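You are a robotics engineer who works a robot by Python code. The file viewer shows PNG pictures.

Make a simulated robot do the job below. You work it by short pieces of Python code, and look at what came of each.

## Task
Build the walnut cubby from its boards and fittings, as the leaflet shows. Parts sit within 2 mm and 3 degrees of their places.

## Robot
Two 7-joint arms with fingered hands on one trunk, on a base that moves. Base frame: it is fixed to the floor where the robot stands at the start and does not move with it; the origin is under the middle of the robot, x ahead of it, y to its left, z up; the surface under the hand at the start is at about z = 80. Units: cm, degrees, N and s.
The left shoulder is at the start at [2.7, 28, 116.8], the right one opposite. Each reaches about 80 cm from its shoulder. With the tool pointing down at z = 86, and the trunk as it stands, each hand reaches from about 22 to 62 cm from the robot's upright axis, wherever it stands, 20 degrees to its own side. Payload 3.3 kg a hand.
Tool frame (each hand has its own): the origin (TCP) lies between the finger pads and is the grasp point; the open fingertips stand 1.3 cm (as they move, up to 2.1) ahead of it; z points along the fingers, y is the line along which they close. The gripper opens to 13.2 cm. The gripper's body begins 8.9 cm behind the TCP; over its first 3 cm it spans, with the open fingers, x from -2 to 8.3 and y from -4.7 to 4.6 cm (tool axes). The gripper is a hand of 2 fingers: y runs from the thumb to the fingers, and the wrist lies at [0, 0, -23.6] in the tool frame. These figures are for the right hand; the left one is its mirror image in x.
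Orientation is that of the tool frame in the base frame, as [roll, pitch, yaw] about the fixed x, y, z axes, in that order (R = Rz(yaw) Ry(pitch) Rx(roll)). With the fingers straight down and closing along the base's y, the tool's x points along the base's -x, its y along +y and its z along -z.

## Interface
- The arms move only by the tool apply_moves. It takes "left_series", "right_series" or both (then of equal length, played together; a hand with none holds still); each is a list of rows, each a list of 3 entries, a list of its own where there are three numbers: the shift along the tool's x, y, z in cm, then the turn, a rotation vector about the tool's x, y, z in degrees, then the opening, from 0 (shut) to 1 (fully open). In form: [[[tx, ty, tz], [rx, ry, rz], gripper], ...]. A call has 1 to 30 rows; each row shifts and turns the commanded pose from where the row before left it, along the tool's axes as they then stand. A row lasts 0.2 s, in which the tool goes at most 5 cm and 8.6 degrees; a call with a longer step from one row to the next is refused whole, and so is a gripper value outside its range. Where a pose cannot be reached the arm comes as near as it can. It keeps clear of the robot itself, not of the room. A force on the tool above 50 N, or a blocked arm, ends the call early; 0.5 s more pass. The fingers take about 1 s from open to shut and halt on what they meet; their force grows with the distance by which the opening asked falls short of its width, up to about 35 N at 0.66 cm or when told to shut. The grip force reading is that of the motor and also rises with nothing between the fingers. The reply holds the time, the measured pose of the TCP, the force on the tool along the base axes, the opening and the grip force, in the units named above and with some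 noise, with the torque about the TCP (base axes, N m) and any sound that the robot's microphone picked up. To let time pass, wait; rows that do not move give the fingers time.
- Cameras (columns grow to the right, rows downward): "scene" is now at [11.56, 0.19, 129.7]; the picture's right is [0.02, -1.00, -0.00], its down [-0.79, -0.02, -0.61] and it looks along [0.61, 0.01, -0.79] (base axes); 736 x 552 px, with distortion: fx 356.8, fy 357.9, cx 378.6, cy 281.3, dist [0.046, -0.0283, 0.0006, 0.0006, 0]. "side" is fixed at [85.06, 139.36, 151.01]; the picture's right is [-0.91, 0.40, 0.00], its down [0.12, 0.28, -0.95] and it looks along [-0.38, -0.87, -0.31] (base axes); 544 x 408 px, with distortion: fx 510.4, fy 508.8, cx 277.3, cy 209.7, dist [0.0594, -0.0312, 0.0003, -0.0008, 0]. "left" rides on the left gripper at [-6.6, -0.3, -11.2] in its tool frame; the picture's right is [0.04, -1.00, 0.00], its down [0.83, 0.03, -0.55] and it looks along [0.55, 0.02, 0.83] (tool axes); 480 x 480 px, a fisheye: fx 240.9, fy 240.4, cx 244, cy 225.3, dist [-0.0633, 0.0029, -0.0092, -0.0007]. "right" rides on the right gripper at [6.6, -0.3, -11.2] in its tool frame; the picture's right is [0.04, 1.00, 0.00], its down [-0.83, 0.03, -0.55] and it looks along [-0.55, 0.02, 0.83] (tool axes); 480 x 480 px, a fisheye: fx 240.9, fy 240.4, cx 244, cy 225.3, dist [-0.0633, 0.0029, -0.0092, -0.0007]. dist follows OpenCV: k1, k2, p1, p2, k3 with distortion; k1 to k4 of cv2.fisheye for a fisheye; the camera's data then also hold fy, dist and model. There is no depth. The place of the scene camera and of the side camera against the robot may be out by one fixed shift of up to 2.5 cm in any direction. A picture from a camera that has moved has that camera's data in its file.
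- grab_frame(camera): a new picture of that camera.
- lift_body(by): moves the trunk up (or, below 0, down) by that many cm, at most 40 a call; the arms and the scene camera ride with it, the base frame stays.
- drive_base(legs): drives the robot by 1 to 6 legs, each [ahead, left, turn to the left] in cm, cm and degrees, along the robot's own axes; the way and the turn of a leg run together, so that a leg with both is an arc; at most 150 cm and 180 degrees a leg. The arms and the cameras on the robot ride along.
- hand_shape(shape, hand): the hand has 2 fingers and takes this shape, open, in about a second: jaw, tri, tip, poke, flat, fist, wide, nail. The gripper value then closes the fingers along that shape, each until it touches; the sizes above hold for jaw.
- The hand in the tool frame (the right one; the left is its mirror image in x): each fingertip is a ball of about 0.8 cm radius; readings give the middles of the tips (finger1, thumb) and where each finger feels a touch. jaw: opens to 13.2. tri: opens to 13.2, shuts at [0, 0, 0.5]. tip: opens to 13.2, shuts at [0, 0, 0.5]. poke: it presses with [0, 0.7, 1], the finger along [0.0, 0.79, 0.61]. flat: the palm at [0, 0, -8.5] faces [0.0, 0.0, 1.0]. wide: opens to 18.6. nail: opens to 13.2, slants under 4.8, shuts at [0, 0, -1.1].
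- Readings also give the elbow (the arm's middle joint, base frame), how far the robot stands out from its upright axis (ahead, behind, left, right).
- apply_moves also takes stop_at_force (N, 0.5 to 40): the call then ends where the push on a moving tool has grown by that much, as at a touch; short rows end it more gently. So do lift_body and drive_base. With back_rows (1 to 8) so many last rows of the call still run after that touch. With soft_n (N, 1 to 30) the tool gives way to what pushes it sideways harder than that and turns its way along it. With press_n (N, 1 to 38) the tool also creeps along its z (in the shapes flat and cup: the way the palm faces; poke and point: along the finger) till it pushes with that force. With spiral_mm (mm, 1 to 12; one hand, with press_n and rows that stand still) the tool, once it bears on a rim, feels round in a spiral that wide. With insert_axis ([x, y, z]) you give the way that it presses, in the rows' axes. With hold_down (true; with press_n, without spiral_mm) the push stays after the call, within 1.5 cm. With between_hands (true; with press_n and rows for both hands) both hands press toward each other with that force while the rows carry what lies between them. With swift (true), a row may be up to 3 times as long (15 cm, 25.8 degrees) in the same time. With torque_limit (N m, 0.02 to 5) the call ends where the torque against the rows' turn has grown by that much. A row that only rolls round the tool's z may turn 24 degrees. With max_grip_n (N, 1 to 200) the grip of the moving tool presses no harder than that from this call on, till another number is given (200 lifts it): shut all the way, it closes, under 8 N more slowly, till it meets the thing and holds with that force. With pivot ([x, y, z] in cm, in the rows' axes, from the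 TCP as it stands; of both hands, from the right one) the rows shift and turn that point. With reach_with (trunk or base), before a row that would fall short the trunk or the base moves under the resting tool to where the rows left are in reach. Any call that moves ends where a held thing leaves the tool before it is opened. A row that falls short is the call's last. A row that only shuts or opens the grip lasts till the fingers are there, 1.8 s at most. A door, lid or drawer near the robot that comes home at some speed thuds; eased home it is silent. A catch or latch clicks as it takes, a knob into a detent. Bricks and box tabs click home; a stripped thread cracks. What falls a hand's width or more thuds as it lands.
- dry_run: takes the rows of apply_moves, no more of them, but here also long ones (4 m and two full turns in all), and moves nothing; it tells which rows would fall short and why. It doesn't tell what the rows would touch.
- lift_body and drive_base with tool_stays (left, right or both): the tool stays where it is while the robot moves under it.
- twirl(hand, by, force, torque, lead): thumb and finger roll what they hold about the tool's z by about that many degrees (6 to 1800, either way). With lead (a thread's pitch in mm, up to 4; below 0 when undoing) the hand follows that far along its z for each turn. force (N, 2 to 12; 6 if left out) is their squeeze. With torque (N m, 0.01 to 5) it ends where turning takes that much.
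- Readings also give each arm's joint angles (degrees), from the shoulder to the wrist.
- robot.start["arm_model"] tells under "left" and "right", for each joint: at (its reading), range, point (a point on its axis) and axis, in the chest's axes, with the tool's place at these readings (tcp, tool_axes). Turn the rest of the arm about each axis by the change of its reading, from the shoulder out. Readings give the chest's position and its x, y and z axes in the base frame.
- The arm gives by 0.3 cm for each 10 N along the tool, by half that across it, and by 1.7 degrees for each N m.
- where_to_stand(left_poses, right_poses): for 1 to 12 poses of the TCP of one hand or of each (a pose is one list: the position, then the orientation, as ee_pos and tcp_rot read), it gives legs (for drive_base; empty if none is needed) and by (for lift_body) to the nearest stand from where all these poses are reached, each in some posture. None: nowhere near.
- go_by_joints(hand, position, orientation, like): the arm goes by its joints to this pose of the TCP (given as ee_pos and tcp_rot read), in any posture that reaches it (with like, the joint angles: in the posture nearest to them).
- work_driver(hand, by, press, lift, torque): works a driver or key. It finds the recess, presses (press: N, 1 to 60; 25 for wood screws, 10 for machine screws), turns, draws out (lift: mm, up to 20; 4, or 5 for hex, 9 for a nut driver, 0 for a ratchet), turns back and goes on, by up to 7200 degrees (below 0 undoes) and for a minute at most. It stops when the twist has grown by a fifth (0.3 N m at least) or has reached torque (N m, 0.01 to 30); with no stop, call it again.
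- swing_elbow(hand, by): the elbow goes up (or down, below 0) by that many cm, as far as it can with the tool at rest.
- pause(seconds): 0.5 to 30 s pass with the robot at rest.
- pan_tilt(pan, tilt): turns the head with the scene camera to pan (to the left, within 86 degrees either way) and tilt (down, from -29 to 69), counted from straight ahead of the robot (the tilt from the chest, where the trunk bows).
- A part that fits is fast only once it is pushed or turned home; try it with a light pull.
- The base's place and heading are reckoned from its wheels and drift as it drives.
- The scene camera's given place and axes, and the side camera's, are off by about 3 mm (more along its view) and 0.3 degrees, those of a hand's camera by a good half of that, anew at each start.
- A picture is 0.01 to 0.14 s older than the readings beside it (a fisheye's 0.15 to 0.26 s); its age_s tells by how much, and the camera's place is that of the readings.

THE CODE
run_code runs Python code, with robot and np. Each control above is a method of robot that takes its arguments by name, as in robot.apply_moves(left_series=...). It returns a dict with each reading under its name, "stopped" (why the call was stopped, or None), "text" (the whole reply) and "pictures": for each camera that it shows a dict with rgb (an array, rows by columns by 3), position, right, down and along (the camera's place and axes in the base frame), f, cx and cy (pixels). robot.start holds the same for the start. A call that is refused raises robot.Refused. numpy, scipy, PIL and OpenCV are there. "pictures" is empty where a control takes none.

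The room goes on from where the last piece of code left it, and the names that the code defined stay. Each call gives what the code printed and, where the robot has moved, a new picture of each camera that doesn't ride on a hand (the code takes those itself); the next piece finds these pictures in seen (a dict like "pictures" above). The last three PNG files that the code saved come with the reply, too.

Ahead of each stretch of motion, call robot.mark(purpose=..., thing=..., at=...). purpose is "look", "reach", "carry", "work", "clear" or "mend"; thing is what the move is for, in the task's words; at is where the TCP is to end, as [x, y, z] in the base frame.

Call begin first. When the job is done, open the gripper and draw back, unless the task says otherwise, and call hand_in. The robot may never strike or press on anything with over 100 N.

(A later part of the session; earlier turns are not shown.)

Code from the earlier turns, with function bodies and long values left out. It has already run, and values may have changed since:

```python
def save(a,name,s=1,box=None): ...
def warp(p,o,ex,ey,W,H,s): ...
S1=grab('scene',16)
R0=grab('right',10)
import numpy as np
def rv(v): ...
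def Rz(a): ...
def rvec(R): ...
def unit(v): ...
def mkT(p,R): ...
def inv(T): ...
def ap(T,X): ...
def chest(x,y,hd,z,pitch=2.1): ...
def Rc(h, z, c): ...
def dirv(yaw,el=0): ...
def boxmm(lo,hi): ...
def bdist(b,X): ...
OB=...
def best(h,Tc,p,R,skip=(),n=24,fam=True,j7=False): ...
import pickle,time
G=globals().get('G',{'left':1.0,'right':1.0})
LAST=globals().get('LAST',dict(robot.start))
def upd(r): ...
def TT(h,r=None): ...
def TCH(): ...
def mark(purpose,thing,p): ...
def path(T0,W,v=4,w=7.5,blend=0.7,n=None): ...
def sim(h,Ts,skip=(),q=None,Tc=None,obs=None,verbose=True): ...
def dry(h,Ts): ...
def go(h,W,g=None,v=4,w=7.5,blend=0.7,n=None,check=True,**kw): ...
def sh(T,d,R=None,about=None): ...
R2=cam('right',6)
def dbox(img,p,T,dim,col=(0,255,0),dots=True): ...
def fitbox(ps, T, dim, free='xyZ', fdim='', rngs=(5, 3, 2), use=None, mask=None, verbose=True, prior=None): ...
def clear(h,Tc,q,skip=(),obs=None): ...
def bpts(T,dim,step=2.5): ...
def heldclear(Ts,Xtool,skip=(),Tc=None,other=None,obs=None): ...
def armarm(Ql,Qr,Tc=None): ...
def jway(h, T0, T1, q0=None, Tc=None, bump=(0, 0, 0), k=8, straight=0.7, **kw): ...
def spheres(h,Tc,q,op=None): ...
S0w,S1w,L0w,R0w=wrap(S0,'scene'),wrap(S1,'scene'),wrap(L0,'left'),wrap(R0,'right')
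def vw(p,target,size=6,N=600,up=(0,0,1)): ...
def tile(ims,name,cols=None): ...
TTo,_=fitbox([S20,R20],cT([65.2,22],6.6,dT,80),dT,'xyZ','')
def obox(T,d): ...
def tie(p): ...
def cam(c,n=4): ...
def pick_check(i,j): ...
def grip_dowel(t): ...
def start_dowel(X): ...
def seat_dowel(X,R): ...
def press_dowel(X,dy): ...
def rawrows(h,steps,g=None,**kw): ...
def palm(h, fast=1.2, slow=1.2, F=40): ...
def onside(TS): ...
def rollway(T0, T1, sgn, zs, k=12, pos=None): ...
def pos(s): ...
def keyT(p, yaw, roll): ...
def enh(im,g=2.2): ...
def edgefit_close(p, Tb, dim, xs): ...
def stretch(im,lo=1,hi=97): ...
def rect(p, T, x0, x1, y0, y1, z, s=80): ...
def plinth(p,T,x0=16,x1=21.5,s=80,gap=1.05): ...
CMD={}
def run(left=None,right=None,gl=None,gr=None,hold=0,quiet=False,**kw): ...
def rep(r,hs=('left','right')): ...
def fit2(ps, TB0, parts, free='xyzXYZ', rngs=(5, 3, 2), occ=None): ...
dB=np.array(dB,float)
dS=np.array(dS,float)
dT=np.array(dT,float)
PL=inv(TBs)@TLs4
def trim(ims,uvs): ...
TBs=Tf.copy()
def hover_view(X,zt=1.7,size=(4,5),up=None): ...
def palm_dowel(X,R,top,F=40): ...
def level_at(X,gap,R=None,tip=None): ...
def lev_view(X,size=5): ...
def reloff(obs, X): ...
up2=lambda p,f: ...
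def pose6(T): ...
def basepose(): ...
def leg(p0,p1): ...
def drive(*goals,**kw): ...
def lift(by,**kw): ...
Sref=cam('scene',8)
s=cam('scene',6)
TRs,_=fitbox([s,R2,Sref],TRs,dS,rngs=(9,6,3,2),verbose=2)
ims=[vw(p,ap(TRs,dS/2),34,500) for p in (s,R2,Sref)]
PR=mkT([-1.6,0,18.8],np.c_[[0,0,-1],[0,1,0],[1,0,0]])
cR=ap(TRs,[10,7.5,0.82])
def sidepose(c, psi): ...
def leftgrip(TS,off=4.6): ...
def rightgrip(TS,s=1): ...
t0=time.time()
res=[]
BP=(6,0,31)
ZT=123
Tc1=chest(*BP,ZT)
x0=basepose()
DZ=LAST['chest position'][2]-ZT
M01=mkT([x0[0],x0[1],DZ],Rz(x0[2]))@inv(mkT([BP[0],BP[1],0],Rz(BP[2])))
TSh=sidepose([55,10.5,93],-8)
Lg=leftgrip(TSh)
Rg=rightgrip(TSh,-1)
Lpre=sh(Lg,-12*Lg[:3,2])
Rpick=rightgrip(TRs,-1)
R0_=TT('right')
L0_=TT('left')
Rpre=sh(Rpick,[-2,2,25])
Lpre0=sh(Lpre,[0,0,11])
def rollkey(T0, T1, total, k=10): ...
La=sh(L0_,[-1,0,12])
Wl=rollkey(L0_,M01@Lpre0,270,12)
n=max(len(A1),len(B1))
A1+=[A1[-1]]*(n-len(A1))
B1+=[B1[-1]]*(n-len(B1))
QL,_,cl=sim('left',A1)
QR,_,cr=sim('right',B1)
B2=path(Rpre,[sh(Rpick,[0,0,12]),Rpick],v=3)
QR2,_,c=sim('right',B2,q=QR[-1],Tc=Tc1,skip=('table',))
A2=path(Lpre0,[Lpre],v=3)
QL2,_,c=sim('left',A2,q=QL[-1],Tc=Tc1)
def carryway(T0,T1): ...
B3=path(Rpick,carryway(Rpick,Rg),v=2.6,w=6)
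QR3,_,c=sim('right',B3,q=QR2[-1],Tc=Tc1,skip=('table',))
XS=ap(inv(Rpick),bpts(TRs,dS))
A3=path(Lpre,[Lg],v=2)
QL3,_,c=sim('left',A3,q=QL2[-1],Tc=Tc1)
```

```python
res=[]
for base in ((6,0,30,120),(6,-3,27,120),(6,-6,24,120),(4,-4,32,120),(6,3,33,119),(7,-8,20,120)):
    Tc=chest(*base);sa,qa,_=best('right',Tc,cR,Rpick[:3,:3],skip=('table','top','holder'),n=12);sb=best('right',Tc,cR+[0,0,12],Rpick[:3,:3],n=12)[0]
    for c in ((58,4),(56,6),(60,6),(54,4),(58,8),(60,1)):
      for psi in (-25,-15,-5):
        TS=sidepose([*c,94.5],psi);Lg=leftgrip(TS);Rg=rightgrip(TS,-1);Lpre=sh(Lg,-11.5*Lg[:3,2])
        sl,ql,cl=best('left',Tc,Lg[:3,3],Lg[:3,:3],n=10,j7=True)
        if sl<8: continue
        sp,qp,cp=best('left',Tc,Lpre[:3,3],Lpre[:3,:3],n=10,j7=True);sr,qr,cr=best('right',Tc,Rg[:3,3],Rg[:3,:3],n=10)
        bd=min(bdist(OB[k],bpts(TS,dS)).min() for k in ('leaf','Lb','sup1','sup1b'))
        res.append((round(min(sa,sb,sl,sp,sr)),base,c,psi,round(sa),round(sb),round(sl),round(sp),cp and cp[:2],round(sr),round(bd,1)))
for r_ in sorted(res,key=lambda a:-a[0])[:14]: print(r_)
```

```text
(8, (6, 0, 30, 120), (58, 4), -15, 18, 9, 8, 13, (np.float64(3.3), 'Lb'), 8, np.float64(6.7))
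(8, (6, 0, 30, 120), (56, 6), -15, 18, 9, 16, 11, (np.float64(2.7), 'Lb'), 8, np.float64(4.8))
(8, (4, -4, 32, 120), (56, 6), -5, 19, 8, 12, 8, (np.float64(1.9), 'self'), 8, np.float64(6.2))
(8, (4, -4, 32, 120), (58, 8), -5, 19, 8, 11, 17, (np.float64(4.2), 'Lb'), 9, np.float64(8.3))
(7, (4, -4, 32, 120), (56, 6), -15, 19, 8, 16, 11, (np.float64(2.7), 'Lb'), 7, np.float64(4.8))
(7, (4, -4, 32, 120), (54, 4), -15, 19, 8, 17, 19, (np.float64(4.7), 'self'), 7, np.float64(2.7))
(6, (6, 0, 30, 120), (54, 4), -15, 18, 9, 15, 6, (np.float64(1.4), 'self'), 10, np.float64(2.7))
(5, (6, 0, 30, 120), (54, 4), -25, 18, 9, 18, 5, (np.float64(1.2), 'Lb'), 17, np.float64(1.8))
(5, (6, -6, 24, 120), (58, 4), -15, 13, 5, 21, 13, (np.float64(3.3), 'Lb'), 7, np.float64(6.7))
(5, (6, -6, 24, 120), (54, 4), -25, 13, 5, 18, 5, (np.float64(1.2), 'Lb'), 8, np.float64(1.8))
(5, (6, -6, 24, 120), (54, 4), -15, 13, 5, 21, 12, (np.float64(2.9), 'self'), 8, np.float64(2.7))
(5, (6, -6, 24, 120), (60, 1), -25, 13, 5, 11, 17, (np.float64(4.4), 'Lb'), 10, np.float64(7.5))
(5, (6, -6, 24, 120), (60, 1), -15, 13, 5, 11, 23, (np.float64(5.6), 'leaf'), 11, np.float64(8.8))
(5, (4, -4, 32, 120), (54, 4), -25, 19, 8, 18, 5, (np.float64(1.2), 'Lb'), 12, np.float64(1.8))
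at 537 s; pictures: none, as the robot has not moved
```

```python
BP=(6,0,30);ZT=121.5;Tc1=chest(*BP,ZT);DZ=LAST['chest position'][2]-ZT
M01=mkT([x0[0],x0[1],DZ],Rz(x0[2]))@inv(mkT([BP[0],BP[1],0],Rz(BP[2])))
TSh=sidepose([56.5,6,94],-13);Lg=leftgrip(TSh);Rg=rightgrip(TSh,-1);Lpre=sh(Lg,-11.5*Lg[:3,2])
Rpre=sh(Rpick,[0.5,3,15]);Lpre0=sh(Lpre,[2,0,8])
B1=path(R0_,[sh(R0_,[0,0,13])]+jway('right',sh(R0_,[0,0,14]),M01@Rpre,j7=120,bump=(0,0,5),straight=0.9),v=4,w=8)
La=sh(L0_,[0,0,13.5]);Wl=rollkey(L0_,M01@Lpre0,270,12)
for T_,s_ in zip(Wl,np.arange(1,13)/12):
    T_[:3,3]=[np.interp(s_,[0,0.4,1],[L0_[i,3],La[i,3],(M01@Lpre0)[i,3]]) for i in range(3)]
A1=path(L0_,Wl,v=4,w=8.4);n=max(len(A1),len(B1));A1+=[A1[-1]]*(n-len(A1));B1+=[B1[-1]]*(n-len(B1))
QL,_,cl=sim('left',A1);QR,_,cr=sim('right',B1);armarm(QL,QR);print(cl.round(0),cr.round(0),(M01@Lpre0)[:3,3],(M01@Rpre)[:3,3])
for f in np.linspace(0,1,6):
    Tc=chest(*(np.array(x0)*(1-f)+np.array(BP)*f),ZT+DZ);ob={k:OB[k] for k in ('Lb','leaf','drv','wall')}
    print(round(f,1),[{k:round(float((bdist(b,S_)-r_).min()),1) for k,b in ob.items()} for S_,r_ in (spheres('left',Tc,QL[-1:]),spheres('right',Tc,QR[-1:]))])
B2=path(Rpre,[sh(Rpick,[0,0,10]),Rpick],v=3);QR2,_,c=sim('right',B2,q=QR[-1],Tc=Tc1,skip=('table',))
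A2=path(Lpre0,[Lpre],v=3);QL2,_,c=sim('left',A2,q=QL[-1],Tc=Tc1)
def carryway(T0,T1):
    ang=(np.degrees(np.arctan2(T1[1,0],T1[0,0])-np.arctan2(T0[1,0],T0[0,0])))%360;W=[]
    for p,f in (((T0[0,3],T0[1,3],T0[2,3]+3),0),((T0[0,3]+0.3,T0[1,3]+6,88),0),((70,-13,91.5),0.02),((68,-5,93),0.3),((63,1,94),0.75),(T1[:3,3],1)): W.append(mkT(p,Rz(ang*f)@T0[:3,:3]))
    return W
B3=path(Rpick,carryway(Rpick,Rg),v=2.6,w=6.5);QR3,_,c=sim('right',B3,q=QR2[-1],Tc=Tc1,skip=('table',));XS=ap(inv(Rpick),bpts(TRs,dS))
heldclear(B3,XS,Tc=Tc1,other={'left':np.tile(QL2[-1],(len(B3),1))});armarm(np.tile(QL2[-1],(len(B3),1)),QR3,Tc1)
print('tips-board',np.min([np.linalg.norm(ap(T_,XS)-ap(Lpre,[0,0,0.5]),axis=1).min() for T_ in B3]))
A3=path(Lpre,[Lg],v=2);QL3,_,c=sim('left',A3,q=QL2[-1],Tc=Tc1);armarm(QL3,np.tile(QR3[-1],(len(A3),1)),Tc1)
print(dry('left',A1)[:400],dry('right',B1)[:400])
```

```text
sim left n 34 err 0.0@0 clear -0.7 self@33 margin 2 j7@33 qend [  18.    2.  -56.  103.   12.  -25. -170.]
sim right n 34 err 0.0@33 clear 2.5 Lb@0 margin 1 j5@25 qend [ 108.   45. -128.   44.  -82.   27.  118.]
arm-arm 14.4@0
[10. 10. 10.  9.  8.  7.  6.  6.  5.  5.  5.  4.  4.  5.  5.  6.  6.  5.  5.  5.  4.  4.  4.  4.  3.  2.  2.  1.  1.  0. -0. -0. -1. -1.] [ 3.  4.  6.  8. 10. 10. 11. 11. 12. 12. 13. 13. 13. 13. 13. 14. 14. 15. 16. 17. 17. 17. 16. 16. 16. 16. 16. 16. 16. 16. 16. 15. 14. 14.] [ 47.09  31.53 117.85] [ 64.48  -9.03 111.67]
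0.0 [{'Lb': 3.5, 'leaf': 29.6, 'drv': 54.4, 'wall': 40.8}, {'Lb': 37.2, 'leaf': 16.0, 'drv': 16.3, 'wall': 13.9}]
0.2 [{'Lb': 2.6, 'leaf': 25.9, 'drv': 50.5, 'wall': 40.2}, {'Lb': 40.4, 'leaf': 17.0, 'drv': 13.9, 'wall': 12.7}]
0.4 [{'Lb': 2.6, 'leaf': 22.1, 'drv': 46.7, 'wall': 39.7}, {'Lb': 43.6, 'leaf': 18.1, 'drv': 12.3, 'wall': 11.4}]
0.6 [{'Lb': 4.8, 'leaf': 18.4, 'drv': 42.9, 'wall': 39.1}, {'Lb': 46.9, 'leaf': 19.2, 'drv': 11.6, 'wall': 10.2}]
0.8 [{'Lb': 6.5, 'leaf': 14.8, 'drv': 39.2, 'wall': 38.6}, {'Lb': 50.2, 'leaf': 20.3, 'drv': 11.8, 'wall': 9.0}]
1.0 [{'Lb': 7.3, 'leaf': 11.3, 'drv': 35.4, 'wall': 38.1}, {'Lb': 53.5, 'leaf': 21.4, 'drv': 12.3, 'wall': 7.8}]
sim right n 7 err 0.0@5 clear 3.7 holder@5 margin 2 j5@0 qend [  88.   49. -124.   43.  -61.   24.  123.]
sim left n 5 err 0.0@1 clear -1.8 self@4 margin 1 j7@1 qend [  13.    4.  -58.   95.   15.  -10. -171.]
sim right n 35 err 0.0@7 clear 3.7 holder@0 margin 7 j5@8 qend [ 119.    9. -138.   81.  -50.   33.   25.]
held {'sup1': (5.5, 34), 'wall': (4.4, 14), 'table': (1.0, 0), 'drv': (3.7, 6), 'green': (4.4, 4), 'holder': (2.7, 0), 'block': (2.6, 5)}
arm-arm 7.5@34
tips-board 2.100000000000021
sim left n 8 err 0.0@6 clear -1.7 self@0 margin 2 j7@0 qend [  29.  -14.  -55.   60.   11.   -0. -166.]
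arm-arm 2.6@5
left hand would fall short: row 10, 11, 12, 13, 14, 15, 16, 17 (row 10: the arm would meet the other arm; short by 1.1 cm and 7.0 degrees; the last pose is in reach with the trunk moved by 10.0 cm; with reach_with the robot looks for a place from which the rows are in reach)
left fingertips at the last pose, as now bent (base frame): [[53.4, 20.7, 114.7], [53.3, 20.7, 121.0]] every row is in reach
right fingertips at the last pose, as now bent (base frame): [[66.9, -24.2, 111.1], [56.0, -20.6, 111.2]]
at 537 s; pictures: scene, side
```

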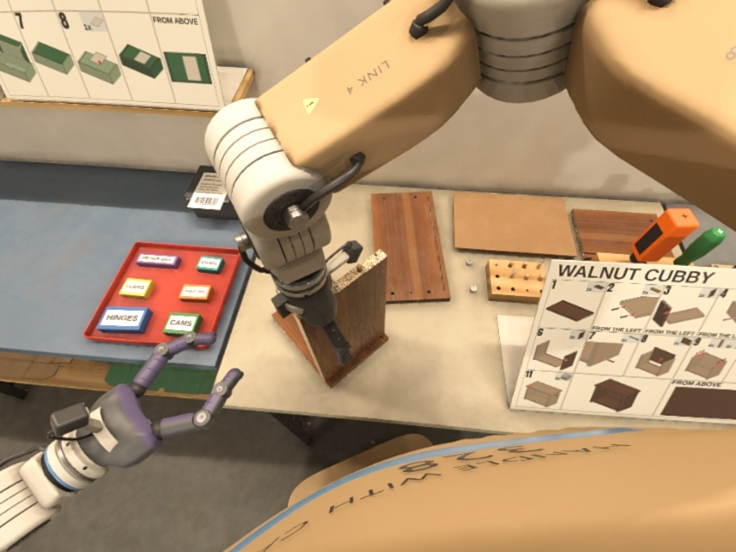

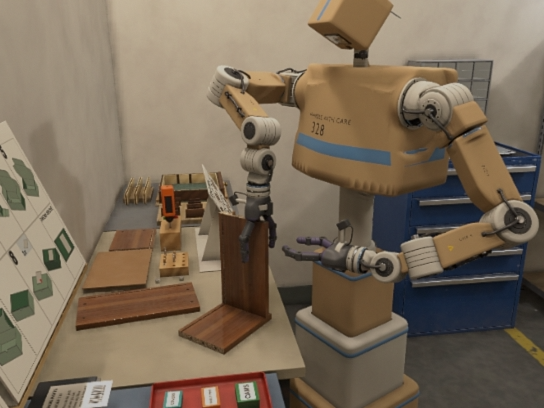

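```python
import glob
import inspect
np.set_printoptions(precision=2,suppress=True,linewidth=160)
for n in ['TBs','TRs','PR','PL','TSh','Rpick','Lg','Lpre','Lpre0','M01','Rpre','TTo','TF']:
    if n in globals():
        v=globals()[n];print(n,'\n',v)
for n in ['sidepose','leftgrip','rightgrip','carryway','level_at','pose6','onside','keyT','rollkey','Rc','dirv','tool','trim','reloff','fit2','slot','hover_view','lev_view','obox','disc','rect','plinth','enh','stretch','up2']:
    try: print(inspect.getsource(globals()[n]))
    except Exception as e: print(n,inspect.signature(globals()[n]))
print(BP,ZT,G,CMD,list(OB))
ps=cam('scene',2);pd=cam('side',2)
save(ps['rgb'],'a.png');save(pd['rgb'],'b.png')
```

```text
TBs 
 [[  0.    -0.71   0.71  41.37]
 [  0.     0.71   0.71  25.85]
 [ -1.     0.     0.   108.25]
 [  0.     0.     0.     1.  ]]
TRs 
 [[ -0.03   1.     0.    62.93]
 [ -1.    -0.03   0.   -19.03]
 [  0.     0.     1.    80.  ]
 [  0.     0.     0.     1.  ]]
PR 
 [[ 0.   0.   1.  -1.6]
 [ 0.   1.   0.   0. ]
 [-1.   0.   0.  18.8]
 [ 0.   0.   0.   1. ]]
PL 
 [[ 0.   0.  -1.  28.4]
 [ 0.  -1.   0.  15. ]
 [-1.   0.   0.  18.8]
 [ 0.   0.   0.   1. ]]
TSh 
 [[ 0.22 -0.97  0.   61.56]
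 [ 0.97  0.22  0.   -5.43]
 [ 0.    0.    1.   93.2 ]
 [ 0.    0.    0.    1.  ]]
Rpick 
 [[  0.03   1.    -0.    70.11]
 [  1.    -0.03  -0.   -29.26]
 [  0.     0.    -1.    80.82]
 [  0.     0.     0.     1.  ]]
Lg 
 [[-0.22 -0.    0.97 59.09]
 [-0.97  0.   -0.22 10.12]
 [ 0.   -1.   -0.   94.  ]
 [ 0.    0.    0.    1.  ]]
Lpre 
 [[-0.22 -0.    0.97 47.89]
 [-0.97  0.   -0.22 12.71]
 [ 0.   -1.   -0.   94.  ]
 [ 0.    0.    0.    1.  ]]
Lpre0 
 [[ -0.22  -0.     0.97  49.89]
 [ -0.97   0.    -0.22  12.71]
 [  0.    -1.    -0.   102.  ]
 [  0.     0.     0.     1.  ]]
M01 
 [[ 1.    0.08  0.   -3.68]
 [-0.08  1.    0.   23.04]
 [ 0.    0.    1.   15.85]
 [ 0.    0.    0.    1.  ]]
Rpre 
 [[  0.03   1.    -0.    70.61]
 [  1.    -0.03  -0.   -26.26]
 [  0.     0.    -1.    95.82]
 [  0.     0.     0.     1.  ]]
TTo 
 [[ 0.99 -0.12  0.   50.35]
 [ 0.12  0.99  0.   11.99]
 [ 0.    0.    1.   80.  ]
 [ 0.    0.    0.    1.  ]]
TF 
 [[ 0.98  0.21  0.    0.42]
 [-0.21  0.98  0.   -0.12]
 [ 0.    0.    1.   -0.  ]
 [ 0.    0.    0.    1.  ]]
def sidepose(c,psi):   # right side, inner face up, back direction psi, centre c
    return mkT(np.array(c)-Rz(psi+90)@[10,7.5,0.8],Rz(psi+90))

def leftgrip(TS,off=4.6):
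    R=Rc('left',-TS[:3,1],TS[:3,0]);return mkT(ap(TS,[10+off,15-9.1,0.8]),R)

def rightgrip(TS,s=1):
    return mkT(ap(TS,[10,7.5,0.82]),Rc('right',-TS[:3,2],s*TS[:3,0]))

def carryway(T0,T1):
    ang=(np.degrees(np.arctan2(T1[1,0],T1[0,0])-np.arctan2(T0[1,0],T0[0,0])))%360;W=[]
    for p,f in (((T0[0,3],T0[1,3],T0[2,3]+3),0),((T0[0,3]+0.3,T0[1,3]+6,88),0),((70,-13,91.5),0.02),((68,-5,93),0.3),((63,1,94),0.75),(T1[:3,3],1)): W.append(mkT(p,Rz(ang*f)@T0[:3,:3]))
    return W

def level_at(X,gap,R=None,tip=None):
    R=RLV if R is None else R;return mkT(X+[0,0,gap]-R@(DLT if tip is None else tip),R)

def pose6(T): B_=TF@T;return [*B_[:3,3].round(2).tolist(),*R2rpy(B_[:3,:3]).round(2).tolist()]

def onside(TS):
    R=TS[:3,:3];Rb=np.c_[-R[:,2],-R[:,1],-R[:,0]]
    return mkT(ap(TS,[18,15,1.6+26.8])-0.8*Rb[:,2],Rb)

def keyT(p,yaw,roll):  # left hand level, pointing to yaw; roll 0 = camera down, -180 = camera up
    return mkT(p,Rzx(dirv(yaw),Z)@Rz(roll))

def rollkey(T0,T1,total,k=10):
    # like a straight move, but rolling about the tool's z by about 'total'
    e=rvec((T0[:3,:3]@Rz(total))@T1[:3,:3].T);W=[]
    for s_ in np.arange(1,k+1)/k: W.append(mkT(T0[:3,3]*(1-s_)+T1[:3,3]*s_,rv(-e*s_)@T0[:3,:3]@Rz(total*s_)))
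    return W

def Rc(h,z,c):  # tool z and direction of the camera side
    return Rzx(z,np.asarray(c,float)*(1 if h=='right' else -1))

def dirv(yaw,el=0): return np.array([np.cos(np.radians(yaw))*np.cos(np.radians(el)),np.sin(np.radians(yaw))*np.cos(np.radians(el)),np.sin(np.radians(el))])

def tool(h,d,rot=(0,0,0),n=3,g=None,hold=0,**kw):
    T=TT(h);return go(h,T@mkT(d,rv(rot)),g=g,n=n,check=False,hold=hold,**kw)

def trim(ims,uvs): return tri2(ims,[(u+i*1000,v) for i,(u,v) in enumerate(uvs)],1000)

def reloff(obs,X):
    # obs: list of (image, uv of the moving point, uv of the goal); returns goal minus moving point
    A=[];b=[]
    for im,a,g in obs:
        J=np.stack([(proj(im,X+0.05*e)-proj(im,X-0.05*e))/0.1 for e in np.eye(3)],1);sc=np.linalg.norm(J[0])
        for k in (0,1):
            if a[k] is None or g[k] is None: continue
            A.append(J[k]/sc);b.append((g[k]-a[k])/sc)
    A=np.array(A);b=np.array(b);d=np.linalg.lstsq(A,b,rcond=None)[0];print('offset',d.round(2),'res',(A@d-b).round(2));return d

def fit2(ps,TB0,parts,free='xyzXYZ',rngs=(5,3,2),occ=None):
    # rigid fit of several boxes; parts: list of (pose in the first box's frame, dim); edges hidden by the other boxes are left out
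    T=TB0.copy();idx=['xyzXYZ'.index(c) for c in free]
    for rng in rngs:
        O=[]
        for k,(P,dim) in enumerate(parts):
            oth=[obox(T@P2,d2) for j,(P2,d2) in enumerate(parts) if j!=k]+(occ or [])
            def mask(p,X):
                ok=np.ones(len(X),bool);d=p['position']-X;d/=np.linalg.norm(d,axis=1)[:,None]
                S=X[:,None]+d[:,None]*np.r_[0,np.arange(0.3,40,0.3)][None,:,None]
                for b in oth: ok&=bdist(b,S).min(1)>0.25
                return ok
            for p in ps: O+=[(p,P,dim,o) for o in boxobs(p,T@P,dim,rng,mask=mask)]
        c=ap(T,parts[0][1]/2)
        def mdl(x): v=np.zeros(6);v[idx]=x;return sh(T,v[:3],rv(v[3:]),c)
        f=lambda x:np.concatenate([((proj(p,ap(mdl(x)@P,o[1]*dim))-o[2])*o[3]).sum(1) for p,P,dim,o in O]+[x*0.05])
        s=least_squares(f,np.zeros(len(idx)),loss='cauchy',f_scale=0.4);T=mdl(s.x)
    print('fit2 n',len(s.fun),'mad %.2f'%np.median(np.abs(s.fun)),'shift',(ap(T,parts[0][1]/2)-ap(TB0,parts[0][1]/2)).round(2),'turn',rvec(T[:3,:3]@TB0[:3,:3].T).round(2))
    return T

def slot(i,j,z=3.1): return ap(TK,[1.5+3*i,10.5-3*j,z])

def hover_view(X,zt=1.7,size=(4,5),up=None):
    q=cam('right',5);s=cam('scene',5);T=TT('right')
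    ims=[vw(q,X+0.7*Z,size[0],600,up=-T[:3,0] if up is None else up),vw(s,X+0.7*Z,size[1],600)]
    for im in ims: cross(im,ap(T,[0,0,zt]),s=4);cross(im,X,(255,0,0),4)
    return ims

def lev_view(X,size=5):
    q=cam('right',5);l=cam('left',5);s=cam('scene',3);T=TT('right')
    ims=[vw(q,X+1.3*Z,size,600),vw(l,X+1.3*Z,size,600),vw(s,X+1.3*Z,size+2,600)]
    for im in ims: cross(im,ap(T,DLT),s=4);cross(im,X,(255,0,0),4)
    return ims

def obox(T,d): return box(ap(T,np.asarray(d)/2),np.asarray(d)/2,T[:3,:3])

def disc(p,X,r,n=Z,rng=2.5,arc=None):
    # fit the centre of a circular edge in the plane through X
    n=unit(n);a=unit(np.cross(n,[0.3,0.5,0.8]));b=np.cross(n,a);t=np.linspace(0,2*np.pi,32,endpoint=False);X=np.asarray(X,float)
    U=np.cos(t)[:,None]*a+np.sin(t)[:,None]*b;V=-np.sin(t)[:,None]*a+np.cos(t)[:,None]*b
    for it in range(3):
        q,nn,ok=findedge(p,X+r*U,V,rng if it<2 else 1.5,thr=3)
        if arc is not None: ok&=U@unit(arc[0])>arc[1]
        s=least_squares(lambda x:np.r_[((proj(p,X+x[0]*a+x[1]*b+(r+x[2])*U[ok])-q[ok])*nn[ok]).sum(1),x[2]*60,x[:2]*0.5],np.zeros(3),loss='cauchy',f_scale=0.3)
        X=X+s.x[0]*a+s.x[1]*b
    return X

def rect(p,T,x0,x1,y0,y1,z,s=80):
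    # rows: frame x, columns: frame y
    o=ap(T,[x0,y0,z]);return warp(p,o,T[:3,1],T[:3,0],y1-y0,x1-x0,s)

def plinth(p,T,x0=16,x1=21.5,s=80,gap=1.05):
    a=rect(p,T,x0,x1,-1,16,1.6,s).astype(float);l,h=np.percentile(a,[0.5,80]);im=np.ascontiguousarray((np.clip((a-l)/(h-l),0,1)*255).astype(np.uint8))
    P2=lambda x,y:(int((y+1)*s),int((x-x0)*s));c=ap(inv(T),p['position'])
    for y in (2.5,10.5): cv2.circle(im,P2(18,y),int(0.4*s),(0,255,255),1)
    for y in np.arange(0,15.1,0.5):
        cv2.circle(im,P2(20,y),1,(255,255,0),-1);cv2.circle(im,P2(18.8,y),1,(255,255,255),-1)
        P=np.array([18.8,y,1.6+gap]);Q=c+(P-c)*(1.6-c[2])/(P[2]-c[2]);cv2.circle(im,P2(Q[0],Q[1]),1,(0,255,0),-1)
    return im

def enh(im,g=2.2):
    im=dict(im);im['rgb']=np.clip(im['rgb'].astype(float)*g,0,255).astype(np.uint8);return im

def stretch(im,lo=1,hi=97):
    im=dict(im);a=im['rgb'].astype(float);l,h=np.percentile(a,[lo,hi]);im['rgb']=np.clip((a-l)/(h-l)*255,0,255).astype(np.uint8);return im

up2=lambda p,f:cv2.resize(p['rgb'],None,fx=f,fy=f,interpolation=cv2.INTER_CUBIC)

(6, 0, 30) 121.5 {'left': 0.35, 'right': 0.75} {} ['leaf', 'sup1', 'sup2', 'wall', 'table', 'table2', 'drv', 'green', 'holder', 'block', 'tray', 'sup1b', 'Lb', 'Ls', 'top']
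at 537 s; pictures: a.png, b.png
```

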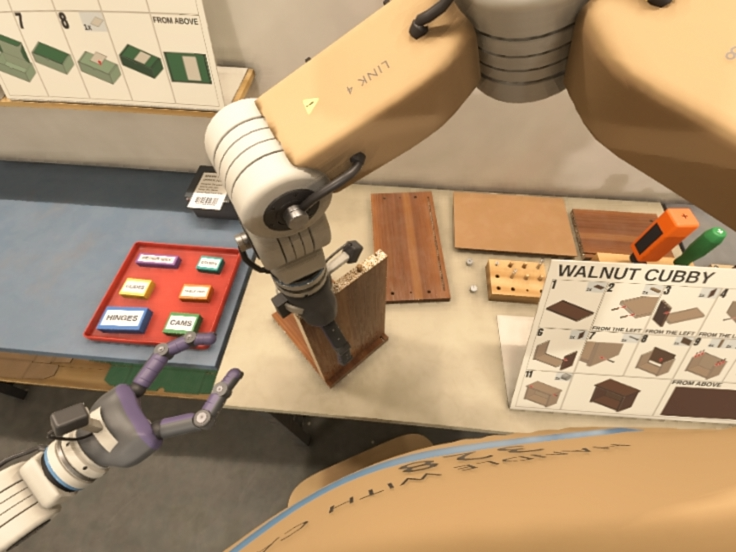

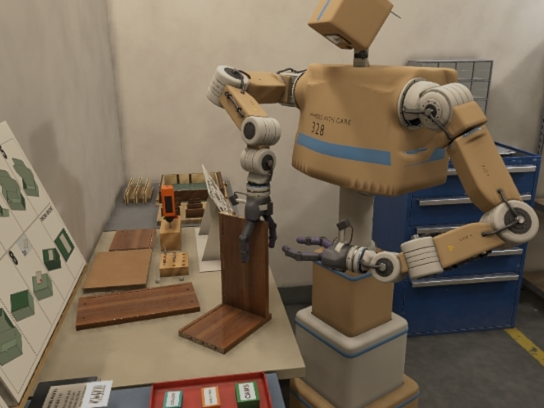

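```python
def leaf(p,y0=3,y1=-40,z0=106,z1=80,s=30):
    o=np.array([36+(z0-93)*0.6,y0,z0]);ey=unit([-0.6,0,-1]);return warp(p,o,[0,-1,0],ey,y0-y1,(z0-z1)/0.857,s)
a=leaf(S1);b=leaf(R0)
save(a,'a.png');save(b,'b.png')
```

```text
at 537 s; pictures: a.png, b.png
```

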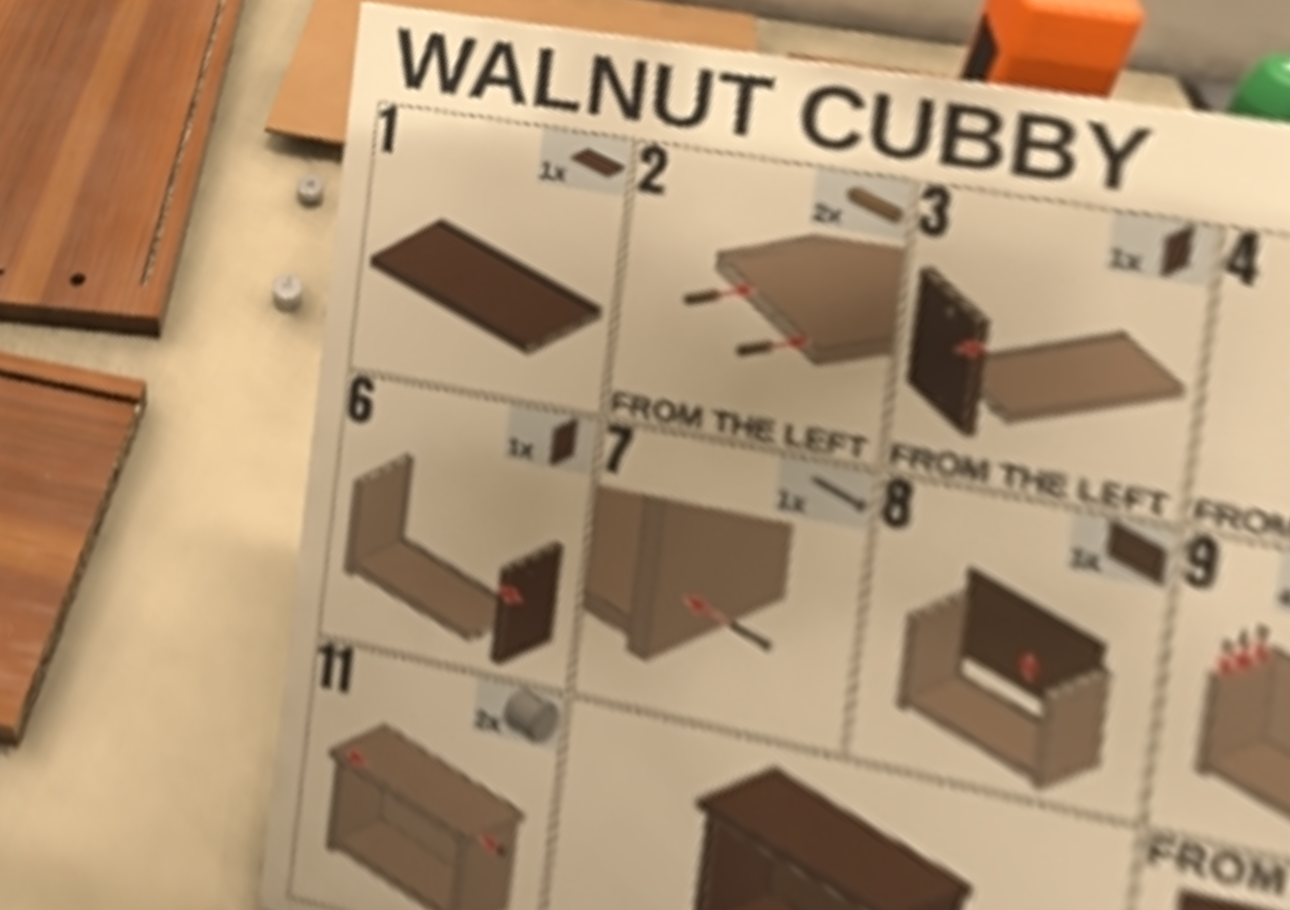

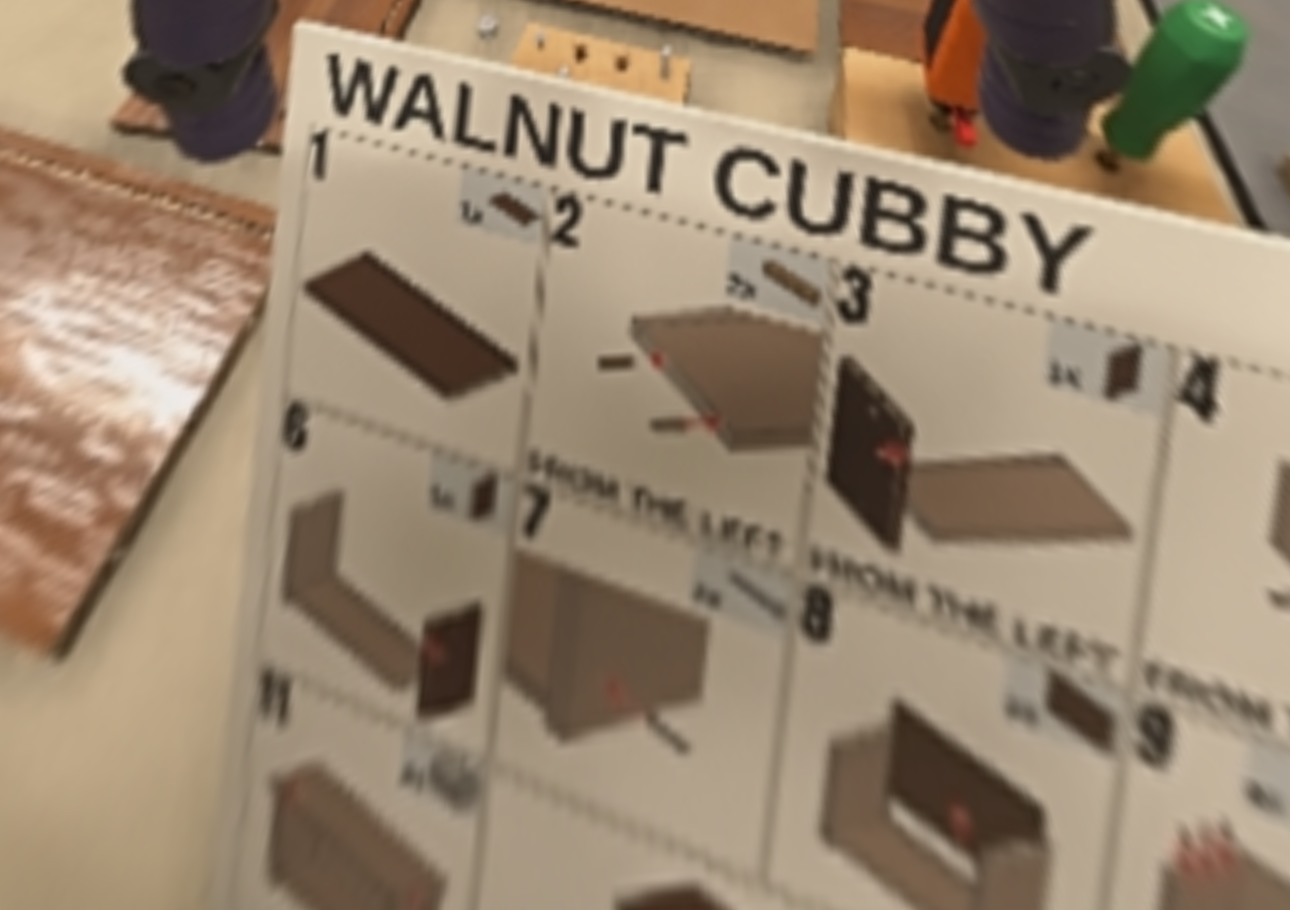

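```python
a=leaf(S1w,y0=5,y1=-42,z0=108,z1=80,s=30)
save(a,'a.png')
```

```text
at 537 s; pictures: a.png
```

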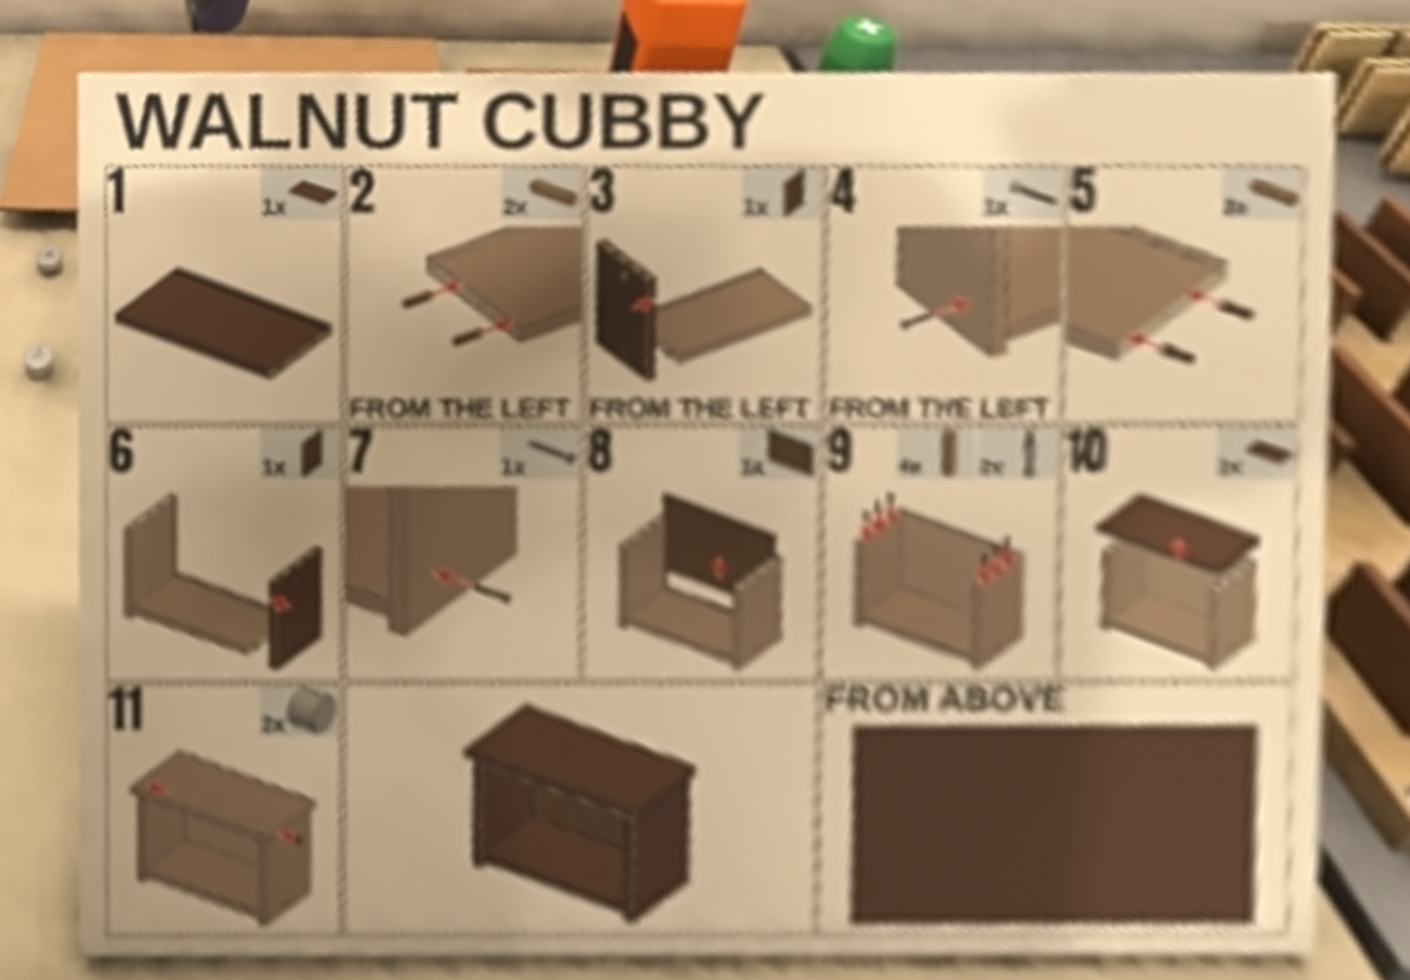

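```python
TcP=chest(*BP,ZT)
sc,qpick,info=best('right',TcP,Rpick[:3,3],Rpick[:3,:3],skip=('table',),j7=True);print(sc,qpick,info)
res=[]
TcH=chest(*BP,145.5)
for rx,ry in [(46,-14),(52,-14),(46,-8),(52,-8),(56,-8),(50,-3),(55,-3)]:
  for prel in (-25,-40,-55):
    c=np.array([BP[0],BP[1],118.5])+Rz(BP[2])@[rx,ry,0];TS=sidepose(c,BP[2]+prel)
    Lg_=leftgrip(TS);Lp_=Lg_@mkT([0,0,-11.5],np.eye(3));Rg_=rightgrip(TS,-1)
    a=best('left',TcH,Lg_[:3,3],Lg_[:3,:3],j7=True);b=best('left',TcH,Lp_[:3,3],Lp_[:3,:3],j7=True);r=best('right',TcH,Rg_[:3,3],Rg_[:3,:3],j7=True)
    f=lambda a:(round(a[0]),None if a[1] is None else a[1].round().astype(int).tolist(),None if a[1] is None else (float(a[2][0]),a[2][1]))
    print((rx,ry,prel),c[:2].round(),f(a),f(b),f(r))
```

```text
14.645635807534324 [  86.24   48.81 -119.67   40.54  -63.6    22.4   119.83] (np.float64(3.7), 'holder', array([ 50., -30., 118.]))
(46, -14, -25) [53. 11.] (15, [51, -8, -115, 68, 65, -42, -133], (3.7, 'self')) (-16, [69, -14, -123, 97, -72, -115, 6], (-4.0, 'self')) (21, [114, 3, -126, 75, -62, 30, 7], (14.0, 'self'))
(46, -14, -40) [53. 11.] (26, [52, 3, -105, 74, 45, -23, -127], (7.3, 'self')) (6, [59, 10, -134, 99, 78, -34, -139], (1.7, 'self')) (18, [112, 4, -123, 73, -66, 28, 20], (14.2, 'self'))
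(46, -14, -55) [53. 11.] (25, [64, 3, -119, 66, 41, -10, -105], (6.2, 'Lb')) (24, [46, 29, -94, 98, 28, -5, -133], (5.9, 'Lb')) (21, [114, 3, -126, 74, -62, 30, 36], (14.0, 'self'))
(52, -14, -25) [58. 14.] (14, [49, -9, -101, 55, 49, -29, -128], (5.0, 'self')) (1, [85, -22, -140, 92, -51, -98, 9], (2.4, 'self')) (10, [103, -13, -137, 30, -72, 48, -19], (13.6, 'self'))
(52, -14, -40) [58. 14.] (21, [45, -2, -80, 60, 26, -7, -135], (6.2, 'Lb')) (26, [56, 15, -116, 91, 56, -26, -129], (6.6, 'self')) (10, [103, -13, -137, 30, -72, 48, -4], (13.6, 'self'))
(52, -14, -55) [58. 14.] (19, [60, -3, -104, 45, 30, 7, -104], (4.8, 'Lb')) (21, [60, 22, -109, 83, 36, -2, -115], (5.1, 'Lb')) (10, [103, -13, -137, 31, -71, 48, 12], (13.6, 'self'))
(46, -8, -25) [50. 16.] (14, [52, 3, -116, 81, 70, -40, -138], (4.3, 'self')) (-14, [84, -13, -143, 112, -35, -115, -7], (-3.4, 'self')) (16, [111, -7, -124, 63, -65, 33, 7], (12.3, 'self'))
(46, -8, -40) [50. 16.] (24, [37, 14, -80, 87, 30, -13, -144], (5.9, 'Lb')) (12, [55, 25, -126, 108, 71, -23, -143], (2.9, 'self')) (15, [112, -8, -126, 64, -62, 35, 24], (12.2, 'self'))
(46, -8, -55) [50. 16.] (22, [63, 15, -115, 76, 40, -6, -110], (5.4, 'Lb')) (16, [59, 36, -115, 101, 43, -3, -124], (4.1, 'Lb')) (16, [110, -7, -122, 62, -68, 32, 35], (12.4, 'self'))
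(52, -8, -25) [55. 19.] (25, [50, 4, -101, 71, 52, -30, -131], (6.4, 'Lb')) (3, [78, -9, -131, 97, -81, -111, 27], (2.7, 'self')) (-1, None, None)
(52, -8, -40) [55. 19.] (22, [63, 8, -117, 68, 44, -21, -107], (5.5, 'Lb')) (16, [34, 29, -81, 101, 32, -12, -144], (3.9, 'Lb')) (-1, None, None)
(52, -8, -55) [55. 19.] (19, [61, 9, -106, 57, 32, 7, -105], (4.8, 'Lb')) (18, [44, 33, -81, 89, 16, 8, -128], (4.6, 'Lb')) (-1, None, None)
(56, -8, -25) [58. 21.] (24, [53, 1, -101, 59, 45, -26, -121], (6.0, 'Lb')) (13, [44, 15, -103, 92, 65, -30, -147], (3.3, 'self')) (-1, None, None)
(56, -8, -40) [58. 21.] (19, [62, 4, -110, 55, 38, -12, -103], (4.8, 'Lb')) (19, [47, 27, -94, 92, 38, -12, -131], (4.8, 'Lb')) (-1, None, None)
(56, -8, -55) [58. 21.] (22, [55, 2, -79, 41, 11, 23, -122], (5.5, 'Lb')) (20, [62, 27, -109, 76, 36, 8, -108], (5.1, 'Lb')) (-1, None, None)
(50, -3, -25) [51. 22.] (21, [49, 14, -103, 84, 57, -30, -136], (5.2, 'Lb')) (1, [86, -7, -146, 112, -50, -114, 11], (1.5, 'self')) (-1, None, None)
(50, -3, -40) [51. 22.] (21, [57, 20, -106, 82, 42, -15, -119], (5.2, 'Lb')) (16, [58, 35, -122, 105, 61, -17, -131], (3.9, 'Lb')) (-1, None, None)
(50, -3, -55) [51. 22.] (19, [64, 19, -113, 70, 38, 4, -104], (4.8, 'Lb')) (17, [42, 43, -81, 95, 17, 12, -127], (4.3, 'Lb')) (-1, None, None)
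(55, -3, -25) [55. 25.] (23, [60, 10, -113, 71, 52, -33, -115], (5.7, 'Lb')) (14, [45, 24, -106, 101, 67, -28, -147], (3.5, 'self')) (-3, None, None)
(55, -3, -40) [55. 25.] (19, [65, 13, -117, 65, 43, -14, -101], (4.8, 'Lb')) (19, [61, 33, -118, 95, 53, -15, -121], (4.8, 'Lb')) (-3, None, None)
(55, -3, -55) [55. 25.] (22, [53, 14, -78, 55, 10, 21, -122], (5.6, 'Lb')) (25, [39, 35, -63, 83, 1, 18, -132], (6.3, 'Lb')) (-2, None, None)
at 537 s; pictures: none, as the robot has not moved
```

```python
T0=TT('right');Tup=sh(T0,[0,0,15.5]);Tg=M01@Rpre
print(Tg[:3,3])
W=[Tup]+jway('right',Tup,Tg,bump=(0,0,2),j7=115)
B1=path(T0,W,blend=0.5);Q,E,c=sim('right',B1,skip=('Lb',))
print(np.array([T[:3,3] for T in B1]).round(1)[::2],Q.round()[::3])
print(dry('right',B1))
Lw=TT('left')@mkT([0,0,-9],np.eye(3));Lw[2,3]+=3
A1=path(TT('left'),[Lw],n=8);Ql,E,c=sim('left',A1);print(Lw[:3,3],dry('left',A1))
for f in (0.3,0.6,1):
    Tc=chest(2.3+3.7*f,22.5-22.5*f,25.2+4.8*f,137.3);print(f,clear('left',Tc,Ql[-1]),clear('right',Tc,Q[-1]))
print(clear('left',TcP,Ql[-1]),clear('right',TcP,Q[-1]))
```

```text
[ 64.48  -9.03 111.67]
sim right n 37 err 0.0@35 clear 9.1 self@3 margin 1 j5@18 qend [ 108.   45. -126.   43.  -83.   26.  117.]
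[[ 33.2  35.5 101.9]
 [ 33.2  35.5 109.3]
 [ 33.7  35.1 115.6]
 [ 36.   33.  116.2]
 [ 38.3  30.7 116.5]
 [ 40.7  28.3 116.6]
 [ 43.   25.8 116.8]
 [ 45.3  23.2 116.8]
 [ 47.5  20.6 116.8]
 [ 49.6  17.8 116.6]
 [ 51.7  14.9 116.4]
 [ 53.7  12.  116. ]
 [ 55.6   8.9 115.5]
 [ 57.4   5.9 115. ]
 [ 59.1   2.7 114.4]
 [ 60.7  -0.5 113.7]
 [ 62.2  -3.7 113. ]
 [ 63.6  -6.9 112.2]
 [ 64.5  -9.  111.7]] [[ 100.  -11. -116.   86.  -62.   11.  -11.]
 [ 114.   -8. -106.   91.  -69.   23.  -10.]
 [ 116.   -0. -103.   94.  -74.   24.    3.]
 [ 115.    9. -102.   98.  -76.   22.   19.]
 [ 114.   17. -102.  100.  -79.   20.   34.]
 [ 114.   25. -102.  100.  -81.   19.   48.]
 [ 113.   33. -103.   99.  -83.   18.   61.]
 [ 114.   39. -107.   96.  -83.   18.   73.]
 [ 115.   43. -111.   90.  -83.   17.   84.]
 [ 115.   47. -115.   83.  -83.   18.   95.]
 [ 114.   49. -118.   73.  -83.   18.  105.]
 [ 111.   48. -122.   59.  -83.   20.  113.]
 [ 108.   45. -126.   43.  -83.   26.  117.]]
every row is in reach
right fingertips at the last pose, as now bent (base frame): [[66.9, -24.2, 111.1], [56.0, -20.6, 111.2]]
sim left n 8 err 0.0@0 clear 8.7 self@6 margin 35 j4@7 qend [-20.  54.  -9. 109. -32.  40. 117.]
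[ 19.84  52.65 108.8 ] every row is in reach
left fingertips at the last pose, as now bent (base frame): [[33.6, 48.6, 108.6], [28.3, 45.2, 108.6]]
0.3 (array([8.75]), ['self']) (array([12.02]), ['wall'])
0.6 (array([8.75]), ['self']) (array([10.18]), ['wall'])
1 (array([8.75]), ['self']) (array([7.78]), ['wall'])
(array([8.75]), ['self']) (array([4.73]), ['drv'])
at 537 s; pictures: scene, side
```

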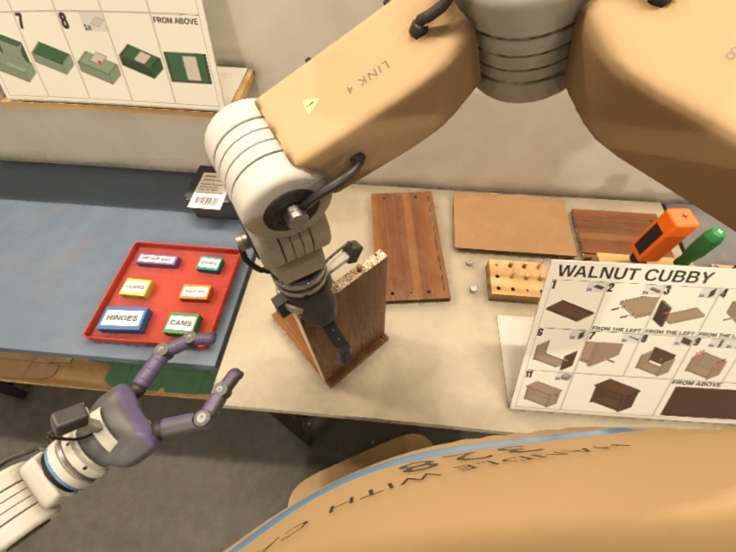

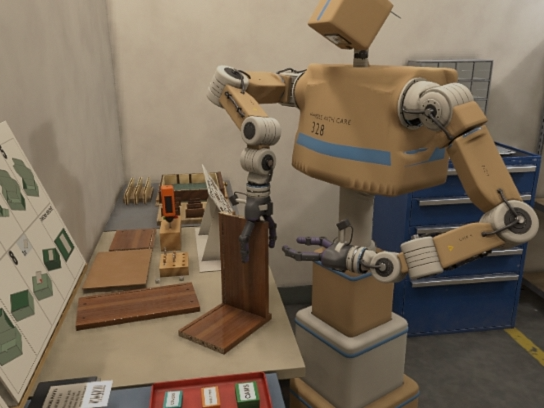

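```python
mark("clear","dowel",Tup[:3,3])
r=run(right=path(T0,[Tup],n=8),left=A1)
if not r['stopped']:
    mark("reach","right side board",Rpick[:3,3])
    T1=TT('right');r=go('right',jway('right',T1,Tg,bump=(0,0,2),j7=115),g=0.85,w=8,check=False)
    r=upd(robot.hand_shape(shape='wide',hand='right'));G['right']=1.0;rep(r)
    r=upd(robot.pan_tilt(pan=-55,tilt=45))
ps=cam('scene',2);pr=cam('right',2)
im=ps['rgb'].copy();dbox(im,ps,TRs,dS);save(im,'a.png');im=pr['rgb'].copy();dbox(im,pr,TRs,dS);save(im,'b.png')
```

```text
t 539.5 stopped: None chest z 137.46 {}
  left p [ 19.88  52.73 108.71] z [0.71, -0.705, -0.005] y [0.705, 0.71, -0.003] F [-0.5  0.7 -0.4] M [-0.02  0.02 -0.04] open 4.79 gf 0.0 tips [[-0.03, 3.15, 0.5], [0.0, -3.23, 0.4]] q [-21, 54, -8, 110, -32, 40, 117]
  right p [ 33.2   35.45 115.59] z [-0.004, -0.001, -1.0] y [-0.71, -0.705, 0.003] F [ 0.3  0.3 -0.8] M [0.04 0.02 0.01] open 9.59 gf 0.2 tips [[0.03, 5.65, 0.52], [-0.05, -5.86, 0.49]] q [119, -8, -105, 91, -70, 28, -10]
t 547.8 stopped: None chest z 137.21 {}
  right p [ 64.55  -8.91 111.83] z [0.004, 0.001, -1.0] y [0.994, -0.108, 0.003] F [-0.6  0.1  0. ] M [-0.01  0.04  0.01] open 10.95 gf 0.1 tips [[-0.05, 6.43, 0.46], [0.06, -6.52, 0.52]] q [111, 47, -128, 49, -81, 26, 121]
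t 548.7 stopped: None chest z 137.21 {}
  left p [ 19.92  52.64 108.65] z [0.711, -0.703, -0.003] y [0.703, 0.711, -0.001] F [ 0.8 -0.2 -1.1] M [ 0.   -0.02  0.03] open 4.79 gf 0.0 tips [[-0.03, 3.15, 0.5], [0.0, -3.23, 0.4]] q [-21, 54, -8, 110, -32, 41, 117]
  right p [ 64.54  -8.89 111.85] z [0.004, 0.001, -1.0] y [0.994, -0.108, 0.003] F [ 0.2  0.  -0.7] M [-0.01  0.01 -0.01] open 18.59 gf 0.1 tips [[0.0, 10.21, -1.19], [0.02, -10.17, -1.44]] q [111, 47, -128, 49, -81, 26, 121]
at 550 s; pictures: scene, side, a.png, b.png
```

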